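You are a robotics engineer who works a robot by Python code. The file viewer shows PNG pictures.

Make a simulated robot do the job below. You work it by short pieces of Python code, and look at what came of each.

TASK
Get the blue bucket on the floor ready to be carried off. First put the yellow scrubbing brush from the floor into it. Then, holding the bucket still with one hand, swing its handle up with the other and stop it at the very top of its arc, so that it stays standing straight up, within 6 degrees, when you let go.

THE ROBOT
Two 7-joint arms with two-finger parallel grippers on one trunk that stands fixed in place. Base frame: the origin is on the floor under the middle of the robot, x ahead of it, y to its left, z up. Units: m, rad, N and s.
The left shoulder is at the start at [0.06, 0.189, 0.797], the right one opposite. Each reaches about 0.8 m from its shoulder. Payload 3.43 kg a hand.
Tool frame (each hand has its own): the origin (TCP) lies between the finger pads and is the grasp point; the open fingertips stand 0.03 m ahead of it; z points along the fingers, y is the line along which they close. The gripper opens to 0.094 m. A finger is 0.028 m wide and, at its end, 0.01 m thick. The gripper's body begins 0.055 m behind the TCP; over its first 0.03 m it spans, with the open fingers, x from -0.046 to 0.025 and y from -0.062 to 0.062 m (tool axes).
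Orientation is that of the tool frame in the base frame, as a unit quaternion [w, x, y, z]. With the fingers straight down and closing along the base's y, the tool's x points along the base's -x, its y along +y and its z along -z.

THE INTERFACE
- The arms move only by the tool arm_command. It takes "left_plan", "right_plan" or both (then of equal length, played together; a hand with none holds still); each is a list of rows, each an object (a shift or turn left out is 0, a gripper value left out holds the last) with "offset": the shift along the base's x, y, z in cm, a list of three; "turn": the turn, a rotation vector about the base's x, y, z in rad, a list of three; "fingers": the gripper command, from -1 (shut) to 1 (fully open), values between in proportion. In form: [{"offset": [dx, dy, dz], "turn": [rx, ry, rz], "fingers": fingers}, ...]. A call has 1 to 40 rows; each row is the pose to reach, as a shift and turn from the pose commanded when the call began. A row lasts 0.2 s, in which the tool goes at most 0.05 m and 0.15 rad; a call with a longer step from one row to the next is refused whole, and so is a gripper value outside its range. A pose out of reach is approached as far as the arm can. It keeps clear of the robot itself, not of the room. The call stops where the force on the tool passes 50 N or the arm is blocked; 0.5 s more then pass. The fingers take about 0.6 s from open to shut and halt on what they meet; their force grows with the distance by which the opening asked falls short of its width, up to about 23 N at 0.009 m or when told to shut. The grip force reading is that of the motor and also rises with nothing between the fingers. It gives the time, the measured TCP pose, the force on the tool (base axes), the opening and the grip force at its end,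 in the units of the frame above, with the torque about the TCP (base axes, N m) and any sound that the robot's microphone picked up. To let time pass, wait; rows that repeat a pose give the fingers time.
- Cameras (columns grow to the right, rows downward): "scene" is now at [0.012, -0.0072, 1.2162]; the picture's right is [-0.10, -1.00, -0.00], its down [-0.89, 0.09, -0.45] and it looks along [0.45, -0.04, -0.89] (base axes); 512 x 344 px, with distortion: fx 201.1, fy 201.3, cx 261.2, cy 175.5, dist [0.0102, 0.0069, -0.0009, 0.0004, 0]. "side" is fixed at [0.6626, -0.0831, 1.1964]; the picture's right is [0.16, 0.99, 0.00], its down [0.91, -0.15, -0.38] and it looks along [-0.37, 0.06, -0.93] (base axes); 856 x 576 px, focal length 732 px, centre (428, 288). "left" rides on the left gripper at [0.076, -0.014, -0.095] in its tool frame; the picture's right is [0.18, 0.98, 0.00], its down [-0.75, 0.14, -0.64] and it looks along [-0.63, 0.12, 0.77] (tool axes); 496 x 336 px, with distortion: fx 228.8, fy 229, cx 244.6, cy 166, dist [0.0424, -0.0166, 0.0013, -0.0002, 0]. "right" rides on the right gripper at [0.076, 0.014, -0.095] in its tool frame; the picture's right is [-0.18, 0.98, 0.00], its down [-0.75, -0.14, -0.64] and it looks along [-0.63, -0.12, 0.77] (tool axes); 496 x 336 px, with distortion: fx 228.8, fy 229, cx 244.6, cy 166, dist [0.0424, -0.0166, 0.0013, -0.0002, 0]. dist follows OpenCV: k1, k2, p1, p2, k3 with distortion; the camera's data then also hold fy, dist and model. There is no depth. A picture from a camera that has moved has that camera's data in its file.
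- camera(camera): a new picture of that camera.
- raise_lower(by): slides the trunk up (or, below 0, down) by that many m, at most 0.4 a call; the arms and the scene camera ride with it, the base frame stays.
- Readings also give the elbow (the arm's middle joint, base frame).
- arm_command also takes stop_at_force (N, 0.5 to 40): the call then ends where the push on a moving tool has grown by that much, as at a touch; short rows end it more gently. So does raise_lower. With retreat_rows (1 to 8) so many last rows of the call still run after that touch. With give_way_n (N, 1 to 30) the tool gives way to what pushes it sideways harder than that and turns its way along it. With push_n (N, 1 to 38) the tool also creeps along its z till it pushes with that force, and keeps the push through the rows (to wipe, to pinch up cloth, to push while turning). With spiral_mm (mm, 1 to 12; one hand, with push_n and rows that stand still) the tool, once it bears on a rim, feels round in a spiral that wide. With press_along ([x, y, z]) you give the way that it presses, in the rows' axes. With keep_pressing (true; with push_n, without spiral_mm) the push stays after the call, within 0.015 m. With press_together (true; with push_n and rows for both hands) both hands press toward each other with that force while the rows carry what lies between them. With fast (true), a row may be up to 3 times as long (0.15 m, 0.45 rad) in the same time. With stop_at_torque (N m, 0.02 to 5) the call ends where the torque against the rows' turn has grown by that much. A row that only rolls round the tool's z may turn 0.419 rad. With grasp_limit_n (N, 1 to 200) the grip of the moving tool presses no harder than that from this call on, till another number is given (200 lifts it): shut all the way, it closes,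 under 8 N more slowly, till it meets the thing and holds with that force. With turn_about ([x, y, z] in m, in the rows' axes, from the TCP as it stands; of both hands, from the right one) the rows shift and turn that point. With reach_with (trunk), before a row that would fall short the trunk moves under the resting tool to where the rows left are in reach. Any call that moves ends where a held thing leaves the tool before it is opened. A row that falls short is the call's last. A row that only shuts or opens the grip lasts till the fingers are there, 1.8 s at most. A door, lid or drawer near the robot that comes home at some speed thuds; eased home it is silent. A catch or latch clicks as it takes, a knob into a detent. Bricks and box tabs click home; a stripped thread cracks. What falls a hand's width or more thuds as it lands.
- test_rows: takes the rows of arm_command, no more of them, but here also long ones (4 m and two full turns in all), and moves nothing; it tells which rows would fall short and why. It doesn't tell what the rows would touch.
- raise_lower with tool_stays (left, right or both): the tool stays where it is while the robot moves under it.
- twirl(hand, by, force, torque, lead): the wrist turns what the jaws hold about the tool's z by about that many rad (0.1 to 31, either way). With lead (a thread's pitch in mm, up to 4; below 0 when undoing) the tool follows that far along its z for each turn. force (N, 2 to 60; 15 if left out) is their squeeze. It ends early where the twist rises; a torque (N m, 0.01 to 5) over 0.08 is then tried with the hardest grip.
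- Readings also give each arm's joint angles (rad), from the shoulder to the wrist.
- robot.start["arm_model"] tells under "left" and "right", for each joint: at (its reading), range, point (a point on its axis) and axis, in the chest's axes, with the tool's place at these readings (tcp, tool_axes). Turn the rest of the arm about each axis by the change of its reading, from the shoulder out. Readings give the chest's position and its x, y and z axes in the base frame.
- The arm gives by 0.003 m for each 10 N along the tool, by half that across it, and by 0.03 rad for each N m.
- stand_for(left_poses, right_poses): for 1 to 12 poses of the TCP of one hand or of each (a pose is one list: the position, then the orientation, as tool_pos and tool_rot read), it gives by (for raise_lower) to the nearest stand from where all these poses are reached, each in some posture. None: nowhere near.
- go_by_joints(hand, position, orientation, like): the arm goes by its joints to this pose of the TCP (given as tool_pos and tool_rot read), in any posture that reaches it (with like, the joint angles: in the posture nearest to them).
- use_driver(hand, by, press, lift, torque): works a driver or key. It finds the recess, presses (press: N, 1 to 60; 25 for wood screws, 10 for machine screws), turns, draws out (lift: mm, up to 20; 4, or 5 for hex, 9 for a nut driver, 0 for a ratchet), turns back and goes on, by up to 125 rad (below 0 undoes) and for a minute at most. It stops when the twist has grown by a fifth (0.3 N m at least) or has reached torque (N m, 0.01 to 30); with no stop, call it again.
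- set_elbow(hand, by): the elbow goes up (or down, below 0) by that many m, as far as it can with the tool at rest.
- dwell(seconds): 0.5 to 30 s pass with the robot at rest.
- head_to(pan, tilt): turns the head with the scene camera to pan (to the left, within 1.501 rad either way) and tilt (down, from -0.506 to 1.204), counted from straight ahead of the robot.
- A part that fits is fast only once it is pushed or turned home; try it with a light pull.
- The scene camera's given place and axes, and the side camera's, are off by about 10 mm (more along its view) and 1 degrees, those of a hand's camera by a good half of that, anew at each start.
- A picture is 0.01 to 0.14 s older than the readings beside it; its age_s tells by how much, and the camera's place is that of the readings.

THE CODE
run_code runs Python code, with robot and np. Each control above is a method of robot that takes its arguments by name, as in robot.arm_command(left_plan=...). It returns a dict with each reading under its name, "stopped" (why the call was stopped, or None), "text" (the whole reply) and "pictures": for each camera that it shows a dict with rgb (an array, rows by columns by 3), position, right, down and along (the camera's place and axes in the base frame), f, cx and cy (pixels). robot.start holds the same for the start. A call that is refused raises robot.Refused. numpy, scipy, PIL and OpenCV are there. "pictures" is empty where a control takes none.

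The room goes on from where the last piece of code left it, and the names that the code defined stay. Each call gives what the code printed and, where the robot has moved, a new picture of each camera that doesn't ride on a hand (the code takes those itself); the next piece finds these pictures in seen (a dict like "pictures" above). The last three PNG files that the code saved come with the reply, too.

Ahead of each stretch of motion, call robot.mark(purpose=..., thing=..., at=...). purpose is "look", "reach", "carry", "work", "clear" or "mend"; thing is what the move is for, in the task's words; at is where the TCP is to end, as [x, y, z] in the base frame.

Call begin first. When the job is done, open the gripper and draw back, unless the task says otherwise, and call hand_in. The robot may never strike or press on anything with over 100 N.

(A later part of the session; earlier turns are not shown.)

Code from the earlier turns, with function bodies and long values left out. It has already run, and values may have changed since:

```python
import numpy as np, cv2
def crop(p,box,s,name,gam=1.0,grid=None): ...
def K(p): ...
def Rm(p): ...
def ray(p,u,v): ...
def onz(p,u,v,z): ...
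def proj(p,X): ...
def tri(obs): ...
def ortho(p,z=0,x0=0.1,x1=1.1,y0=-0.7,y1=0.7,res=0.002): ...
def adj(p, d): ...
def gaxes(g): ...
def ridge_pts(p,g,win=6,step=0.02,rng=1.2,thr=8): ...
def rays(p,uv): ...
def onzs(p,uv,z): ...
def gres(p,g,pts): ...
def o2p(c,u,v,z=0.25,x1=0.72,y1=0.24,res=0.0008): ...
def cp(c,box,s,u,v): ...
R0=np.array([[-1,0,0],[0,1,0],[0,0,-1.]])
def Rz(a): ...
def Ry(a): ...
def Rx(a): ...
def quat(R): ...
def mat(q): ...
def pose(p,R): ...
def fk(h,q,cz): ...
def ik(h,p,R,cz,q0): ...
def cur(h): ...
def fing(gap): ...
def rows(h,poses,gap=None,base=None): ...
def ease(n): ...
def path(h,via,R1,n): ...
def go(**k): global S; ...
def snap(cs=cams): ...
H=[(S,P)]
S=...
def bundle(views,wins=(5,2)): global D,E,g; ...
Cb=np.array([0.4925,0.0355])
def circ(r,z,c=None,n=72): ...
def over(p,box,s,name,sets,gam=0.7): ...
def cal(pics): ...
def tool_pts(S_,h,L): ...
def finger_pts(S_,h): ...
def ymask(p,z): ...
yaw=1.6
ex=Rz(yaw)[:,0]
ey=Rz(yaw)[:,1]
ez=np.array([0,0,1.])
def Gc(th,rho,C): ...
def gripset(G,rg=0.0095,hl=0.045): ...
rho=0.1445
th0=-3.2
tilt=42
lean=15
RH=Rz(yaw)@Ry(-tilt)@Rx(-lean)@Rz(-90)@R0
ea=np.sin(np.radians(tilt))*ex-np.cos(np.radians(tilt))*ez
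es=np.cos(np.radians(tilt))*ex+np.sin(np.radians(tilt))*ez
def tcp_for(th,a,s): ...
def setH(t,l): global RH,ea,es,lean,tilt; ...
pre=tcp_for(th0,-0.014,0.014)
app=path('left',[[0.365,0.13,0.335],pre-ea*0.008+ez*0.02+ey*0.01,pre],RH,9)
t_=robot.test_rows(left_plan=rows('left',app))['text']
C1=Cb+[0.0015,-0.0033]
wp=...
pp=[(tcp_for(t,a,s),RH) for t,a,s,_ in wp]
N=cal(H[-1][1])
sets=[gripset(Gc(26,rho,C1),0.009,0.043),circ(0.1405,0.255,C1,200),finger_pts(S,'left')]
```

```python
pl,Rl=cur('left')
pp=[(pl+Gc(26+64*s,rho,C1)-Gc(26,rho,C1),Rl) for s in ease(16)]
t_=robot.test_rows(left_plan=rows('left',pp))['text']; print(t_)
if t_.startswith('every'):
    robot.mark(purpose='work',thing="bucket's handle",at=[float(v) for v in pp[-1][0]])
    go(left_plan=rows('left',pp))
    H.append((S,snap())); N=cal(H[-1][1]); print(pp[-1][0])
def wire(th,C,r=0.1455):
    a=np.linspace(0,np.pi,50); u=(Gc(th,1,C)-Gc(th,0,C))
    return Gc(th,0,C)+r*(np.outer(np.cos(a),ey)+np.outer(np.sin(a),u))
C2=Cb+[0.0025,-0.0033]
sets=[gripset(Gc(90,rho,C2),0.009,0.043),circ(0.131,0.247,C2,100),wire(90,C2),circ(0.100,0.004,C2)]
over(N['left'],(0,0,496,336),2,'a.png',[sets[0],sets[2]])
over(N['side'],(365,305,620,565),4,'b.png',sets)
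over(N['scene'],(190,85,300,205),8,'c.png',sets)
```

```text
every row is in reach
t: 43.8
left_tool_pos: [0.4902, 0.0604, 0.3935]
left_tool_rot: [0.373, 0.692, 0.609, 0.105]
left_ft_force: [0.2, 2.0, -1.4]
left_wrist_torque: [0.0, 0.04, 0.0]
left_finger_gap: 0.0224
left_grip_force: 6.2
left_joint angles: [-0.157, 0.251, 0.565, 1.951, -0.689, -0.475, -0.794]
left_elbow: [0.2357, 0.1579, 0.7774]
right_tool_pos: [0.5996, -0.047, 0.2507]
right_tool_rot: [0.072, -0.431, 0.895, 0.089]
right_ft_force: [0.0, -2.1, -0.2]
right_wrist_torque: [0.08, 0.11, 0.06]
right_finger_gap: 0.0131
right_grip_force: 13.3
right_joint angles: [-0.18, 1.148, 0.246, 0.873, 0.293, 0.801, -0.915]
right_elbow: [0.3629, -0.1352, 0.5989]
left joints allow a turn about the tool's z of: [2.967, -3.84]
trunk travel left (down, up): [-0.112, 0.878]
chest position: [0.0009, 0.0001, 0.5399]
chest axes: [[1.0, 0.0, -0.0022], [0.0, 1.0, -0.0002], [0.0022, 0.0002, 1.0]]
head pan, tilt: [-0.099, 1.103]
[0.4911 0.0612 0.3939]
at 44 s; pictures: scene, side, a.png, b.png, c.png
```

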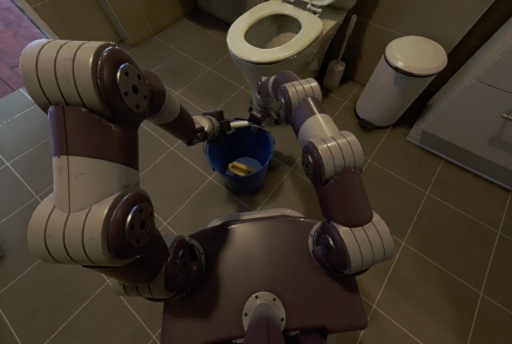

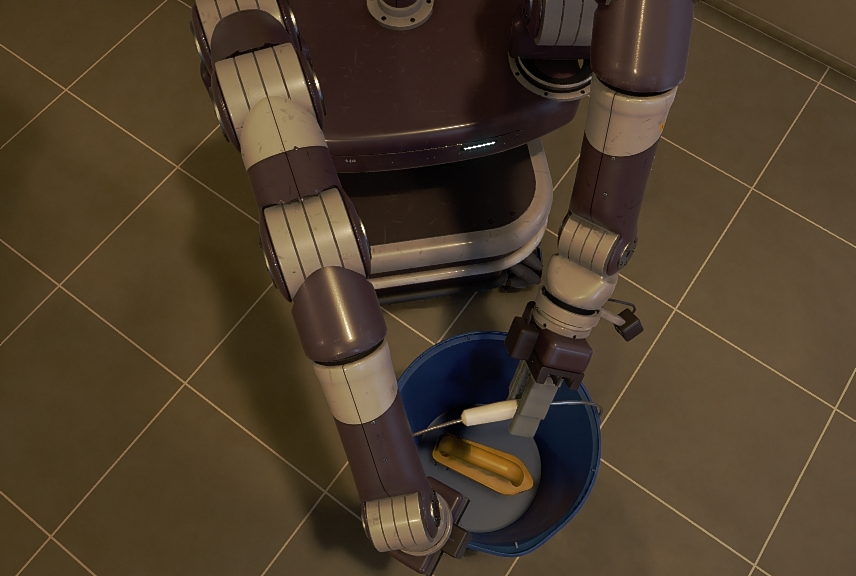

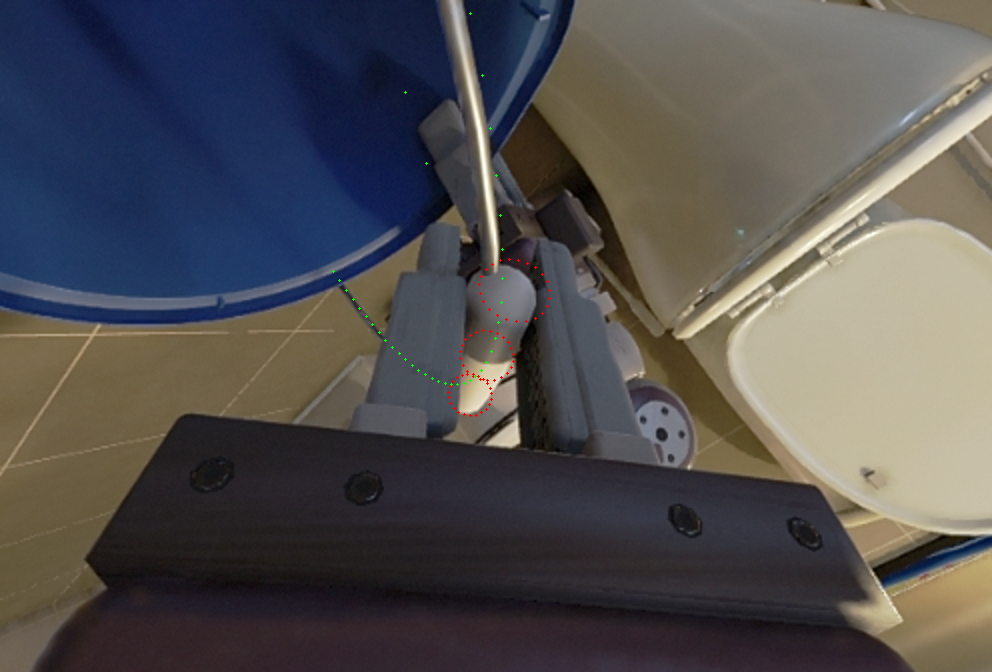

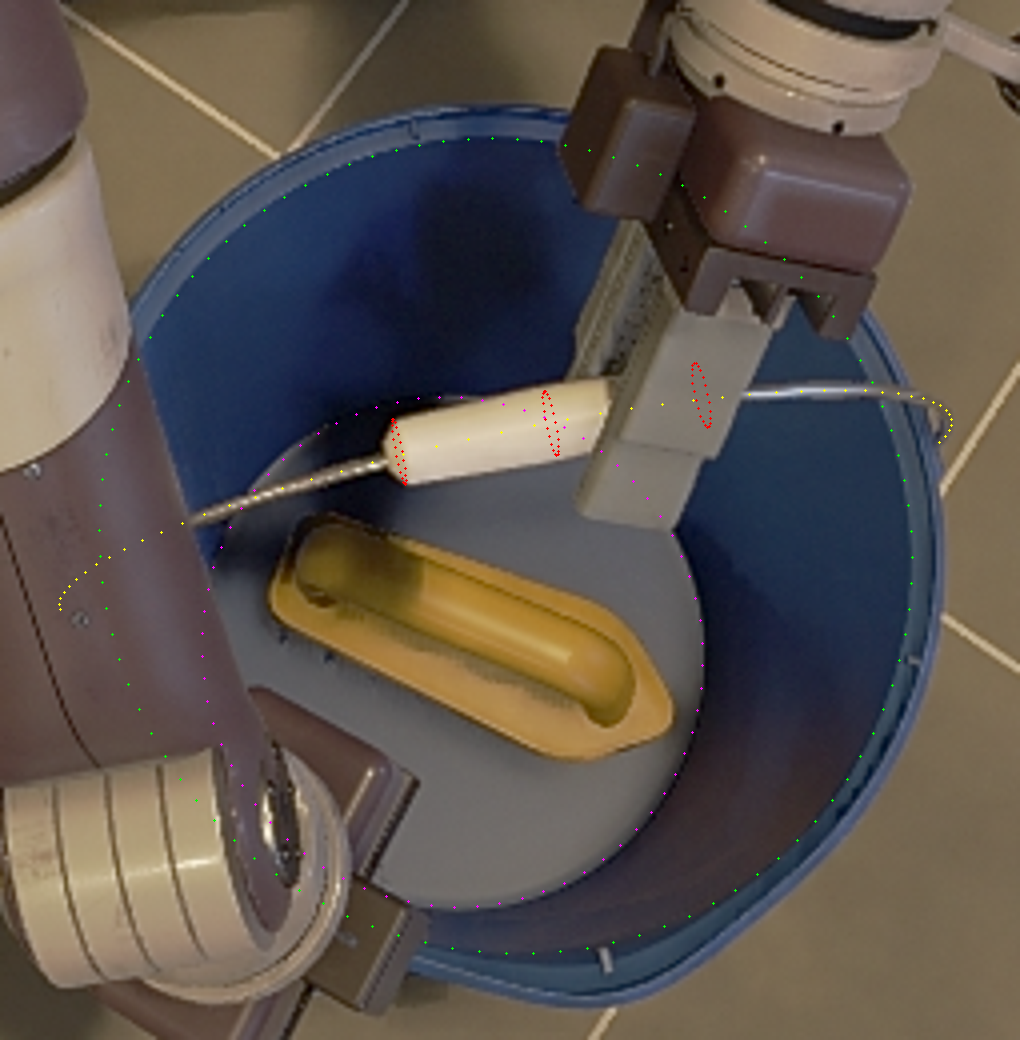

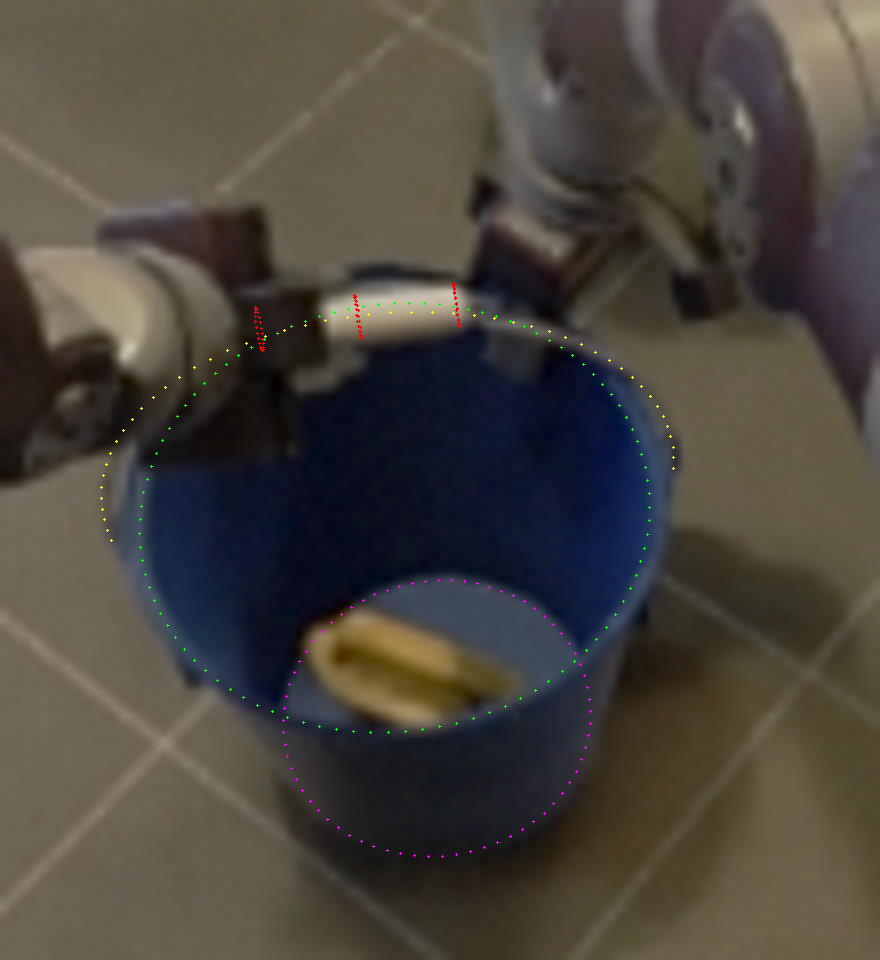

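```python
pl,Rl=cur('left'); lend=pl-Rl[:,2]*0.10+np.array([0,0.05,0])
robot.mark(purpose='clear',thing="bucket's handle",at=[float(v) for v in lend])
go(left_plan=[{'fingers':fing(0.056)}])
H.append((S,snap())); N=cal(H[-1][1])
over(N['left'],(0,0,496,336),2,'a.png',[sets[0],sets[2]])
over(N['side'],(365,305,620,565),4,'b.png',sets)
```

```text
t: 44.4
left_tool_pos: [0.4908, 0.0586, 0.3931]
left_tool_rot: [0.374, 0.692, 0.609, 0.103]
left_ft_force: [-0.2, -0.3, 0.1]
left_mean force: [0.08, 1.02, -0.38]
left_wrist_torque: [-0.02, -0.01, 0.0]
left_finger_gap: 0.0565
left_grip_force: 0.1
left_joint angles: [-0.161, 0.253, 0.564, 1.948, -0.689, -0.473, -0.791]
left_elbow: [0.236, 0.1647, 0.774]
right_tool_pos: [0.5996, -0.0469, 0.2507]
right_tool_rot: [0.072, -0.431, 0.895, 0.089]
right_ft_force: [0.3, 0.7, 0.6]
right_mean force: [0.07, -0.39, -0.18]
right_wrist_torque: [0.09, 0.08, -0.06]
right_finger_gap: 0.0131
right_grip_force: 14.1
right_joint angles: [-0.18, 1.148, 0.244, 0.873, 0.291, 0.803, -0.913]
right_elbow: [0.3629, -0.1352, 0.5989]
left joints allow a turn about the tool's z of: [2.967, -3.84]
trunk travel left (down, up): [-0.112, 0.878]
chest position: [0.0009, -0.0, 0.5399]
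chest axes: [[1.0, -0.0001, -0.0022], [0.0001, 1.0, -0.0001], [0.0022, 0.0001, 1.0]]
head pan, tilt: [-0.099, 1.103]
at 44 s; pictures: scene, side, a.png, b.png
```

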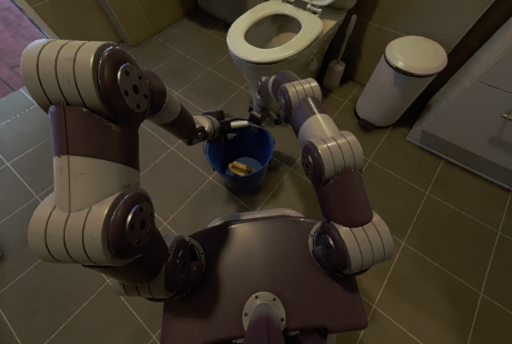

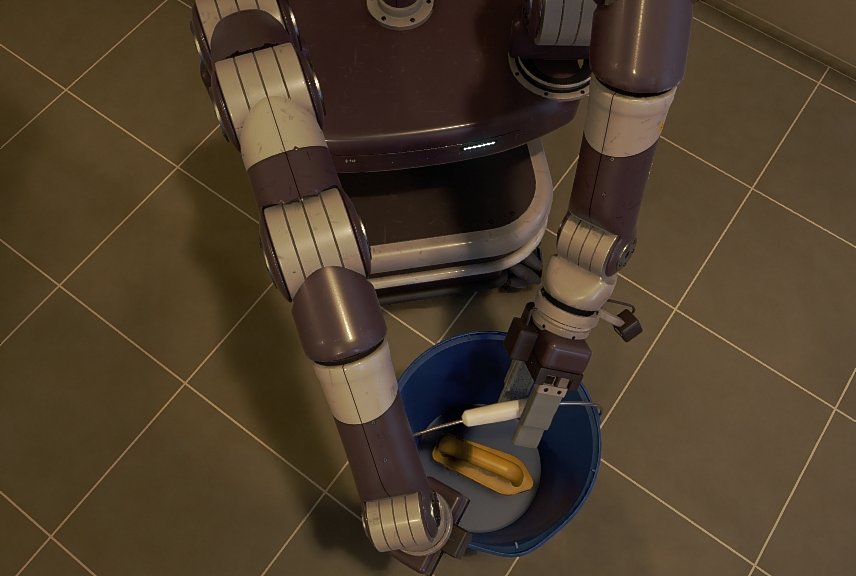

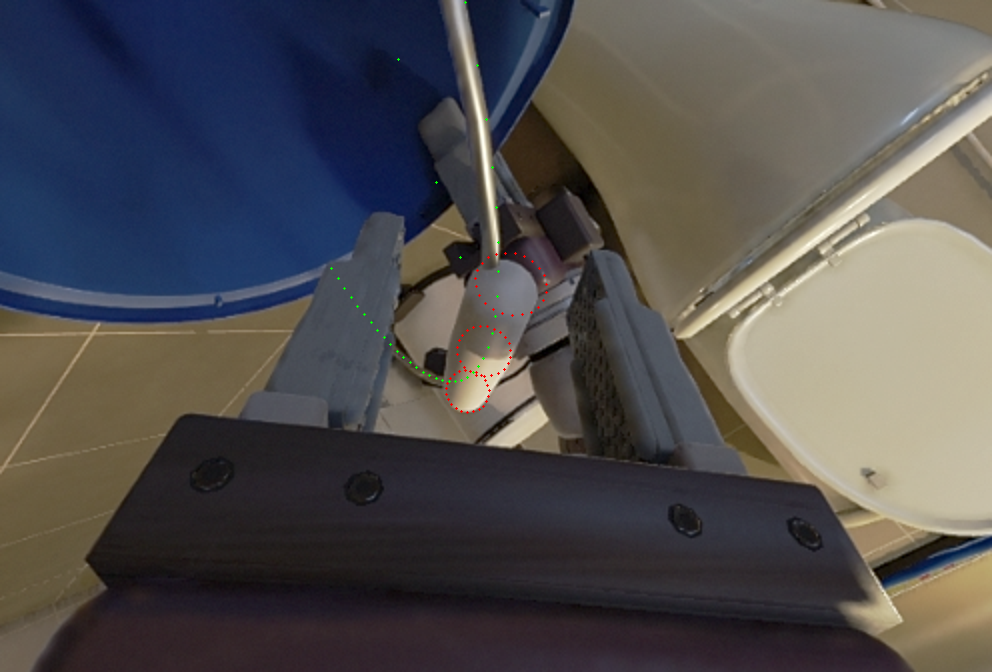

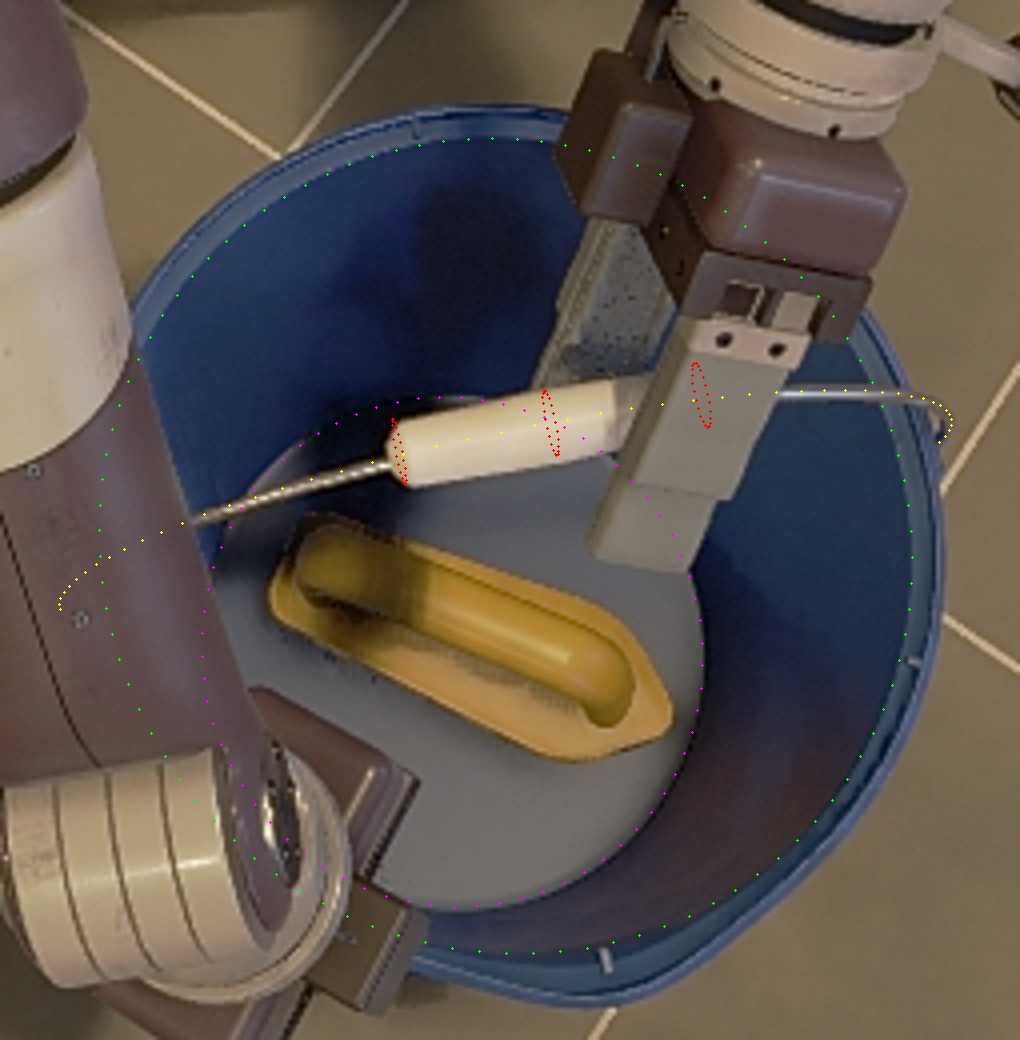

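```python
pl,Rl=cur('left'); lend=pl-Rl[:,2]*0.09+np.array([0,0.08,0])
lp=path('left',[pl-Rl[:,2]*0.05,pl-Rl[:,2]*0.09,lend],Rl,8)
pr,Rr_=cur('right'); rend=pr+[-0.005,-0.17,0.10]
rp=[(pr,Rr_)]+path('right',[pr+[0.003,-0.003,0.05],pr+[0.004,-0.015,0.09],rend],Rr_,10)
Lr=rows('left',lp,[0.056]*4+[0.094]*4); Rr=rows('right',rp,[0.045]*7+[0.094]*4)
t1=robot.test_rows(left_plan=Lr)['text']; t2=robot.test_rows(right_plan=Rr)['text']; print(t1,t2)
if t1.startswith('every') and t2.startswith('every'):
    robot.mark(purpose='clear',thing="bucket's handle",at=[float(v) for v in lend])
    go(left_plan=Lr)
    N=cal(snap(['side'])); u,v=proj(N['side'],Gc(90,rho,C2))[0].round().astype(int); col=N['side']['rgb'][v,u]; print('grip colour',col)
    if not S['stopped'] and col[0]>130:
        robot.mark(purpose='clear',thing='blue bucket',at=[float(v) for v in rend])
        go(right_plan=Rr)
    H.append((S,snap())); N=cal(H[-1][1])
    over(N['left'],(0,0,496,336),2,'a.png',[sets[0],sets[2]])
    over(N['side'],(365,305,620,565),4,'b.png',sets)
    over(N['scene'],(190,85,300,205),8,'c.png',sets)
```

```text
every row is in reach every row is in reach
t: 46.6
left_tool_pos: [0.4353, 0.1771, 0.4577]
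left_tool_rot: [0.373, 0.693, 0.608, 0.104]
left_ft_force: [0.7, 0.6, 0.1]
left_wrist_torque: [-0.01, 0.0, 0.0]
left_finger_gap: 0.0938
left_grip_force: 0.1
left_joint angles: [0.264, 0.089, 0.332, 2.265, -1.344, -0.579, -0.483]
left_elbow: [0.168, 0.2196, 0.8296]
right_tool_pos: [0.5996, -0.0468, 0.2507]
right_tool_rot: [0.072, -0.431, 0.895, 0.089]
right_ft_force: [1.0, -0.6, 0.0]
right_wrist_torque: [0.03, 0.13, -0.06]
right_finger_gap: 0.0131
right_grip_force: 13.8
right_joint angles: [-0.18, 1.15, 0.244, 0.871, 0.293, 0.803, -0.913]
right_elbow: [0.3628, -0.135, 0.5975]
left joints allow a turn about the tool's z of: [2.793, -3.491]
trunk travel left (down, up): [-0.112, 0.878]
chest position: [0.0008, 0.0002, 0.5399]
chest axes: [[1.0, 0.0, -0.002], [0.0, 1.0, -0.0004], [0.002, 0.0004, 1.0]]
head pan, tilt: [-0.099, 1.103]
grip colour [208 188 156]
t: 49.5
left_tool_pos: [0.4353, 0.1768, 0.4577]
left_tool_rot: [0.373, 0.693, 0.608, 0.104]
left_ft_force: [-0.4, 0.2, -0.3]
left_wrist_torque: [0.0, -0.04, 0.06]
left_finger_gap: 0.0938
left_grip_force: 0.2
left_joint angles: [0.262, 0.066, 0.384, 2.236, -1.342, -0.579, -0.483]
left_elbow: [0.168, 0.2196, 0.8296]
right_tool_pos: [0.5942, -0.218, 0.349]
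right_tool_rot: [0.071, -0.431, 0.895, 0.088]
right_ft_force: [0.2, 0.0, 0.2]
right_wrist_torque: [0.01, 0.02, -0.03]
right_finger_gap: 0.094
right_grip_force: 0.0
right_joint angles: [0.14, 0.953, 0.143, 1.08, 0.278, 0.96, -1.197]
right_elbow: [0.3452, -0.227, 0.6756]
right joints allow a turn about the tool's z of: [4.189, -1.745]
trunk travel left (down, up): [-0.112, 0.878]
chest position: [-0.0004, 0.0005, 0.5426]
chest axes: [[1.0, 0.0, -0.0019], [0.0, 1.0, 0.0001], [0.0019, -0.0001, 1.0]]
head pan, tilt: [-0.099, 1.103]
at 50 s; pictures: scene, side, a.png, b.png, c.png
```

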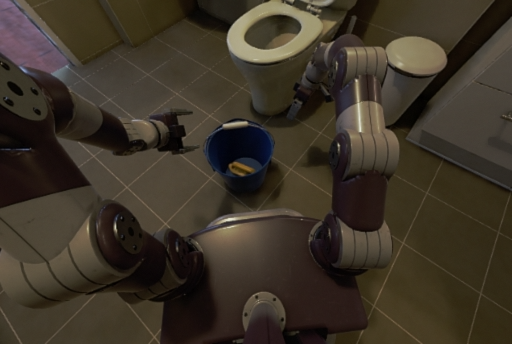

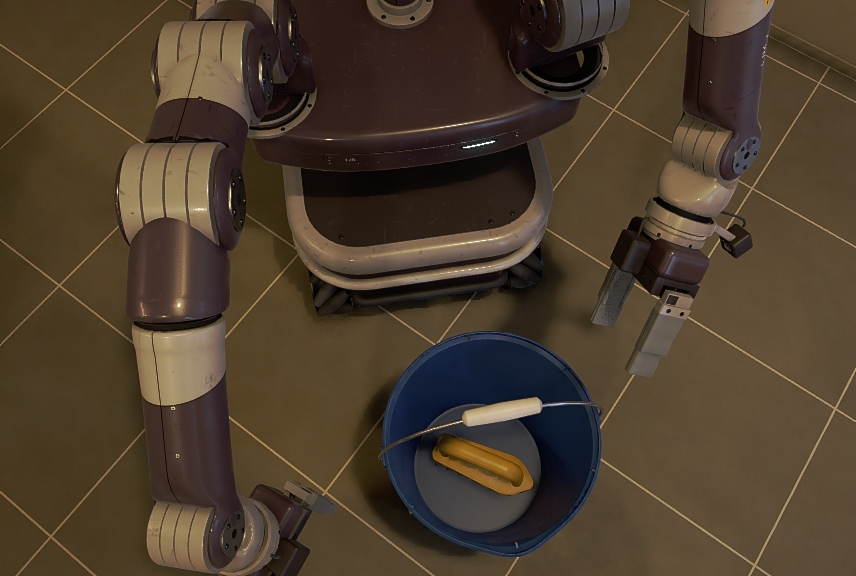

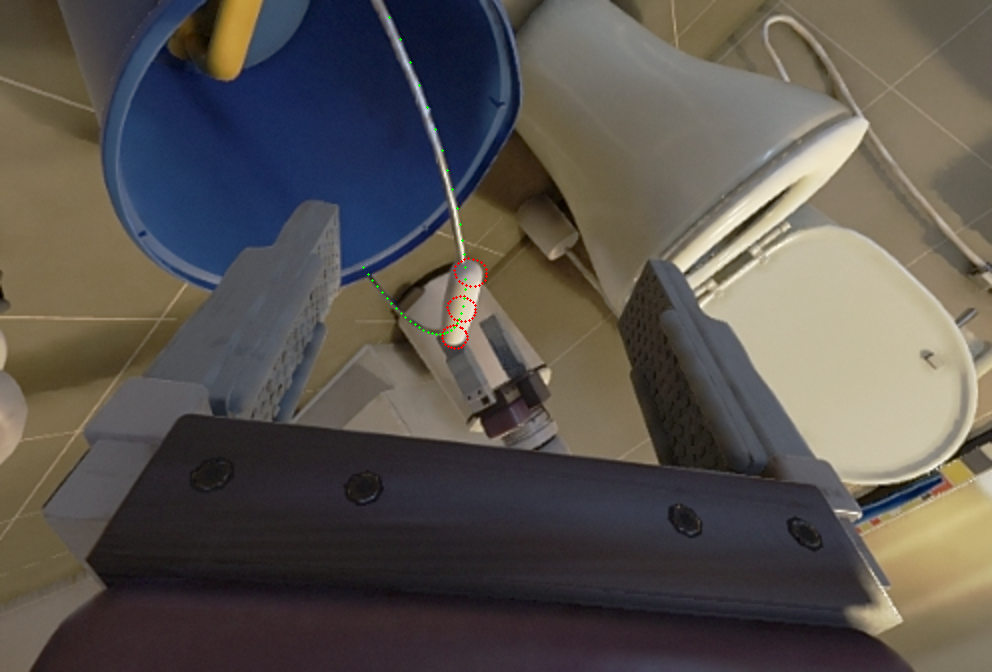

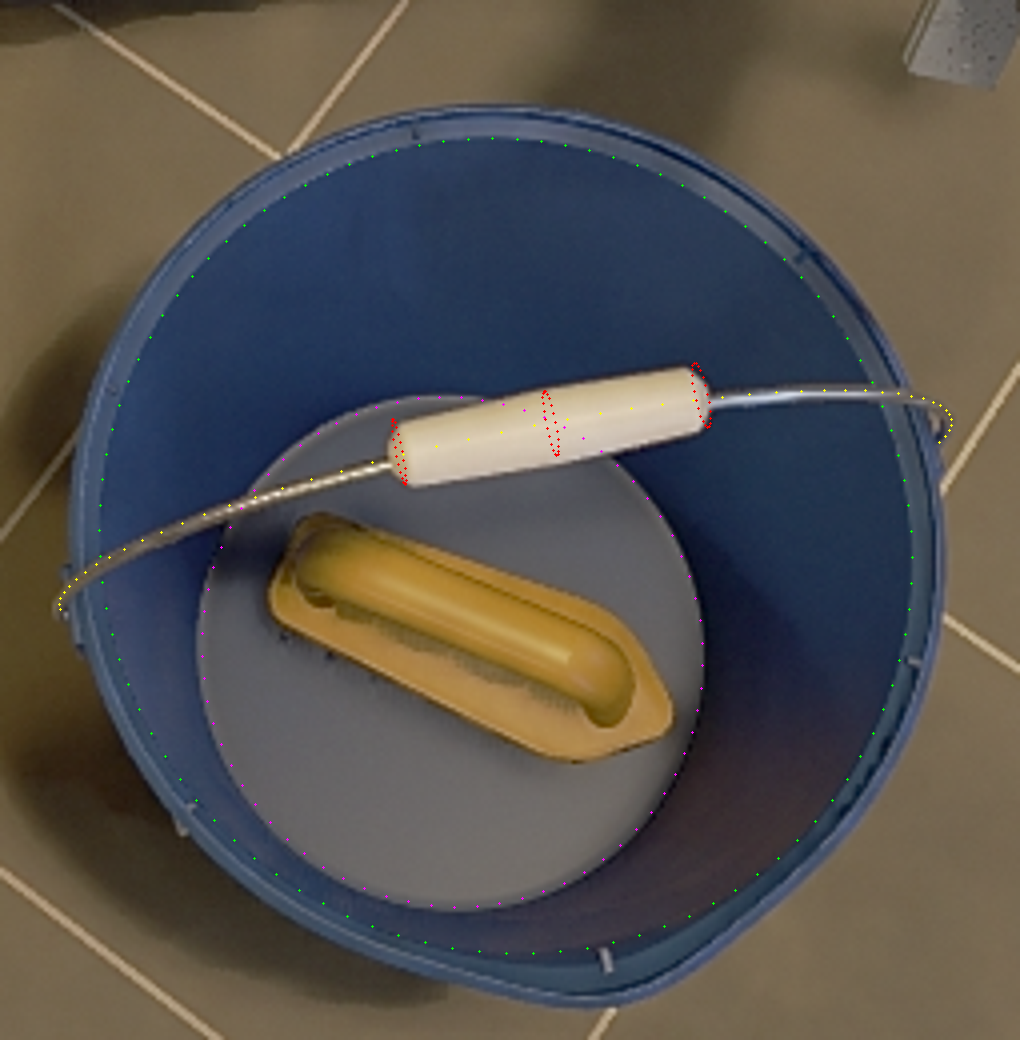

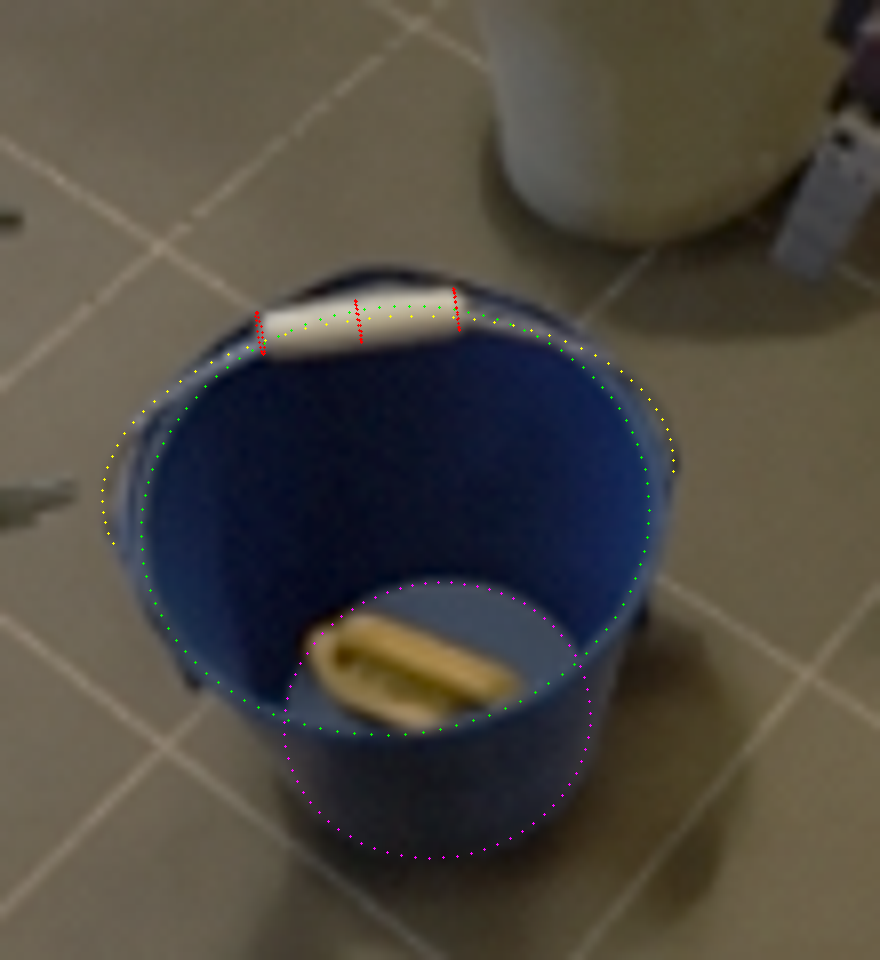

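Request:
hand_in()

```text
Handed in.
```

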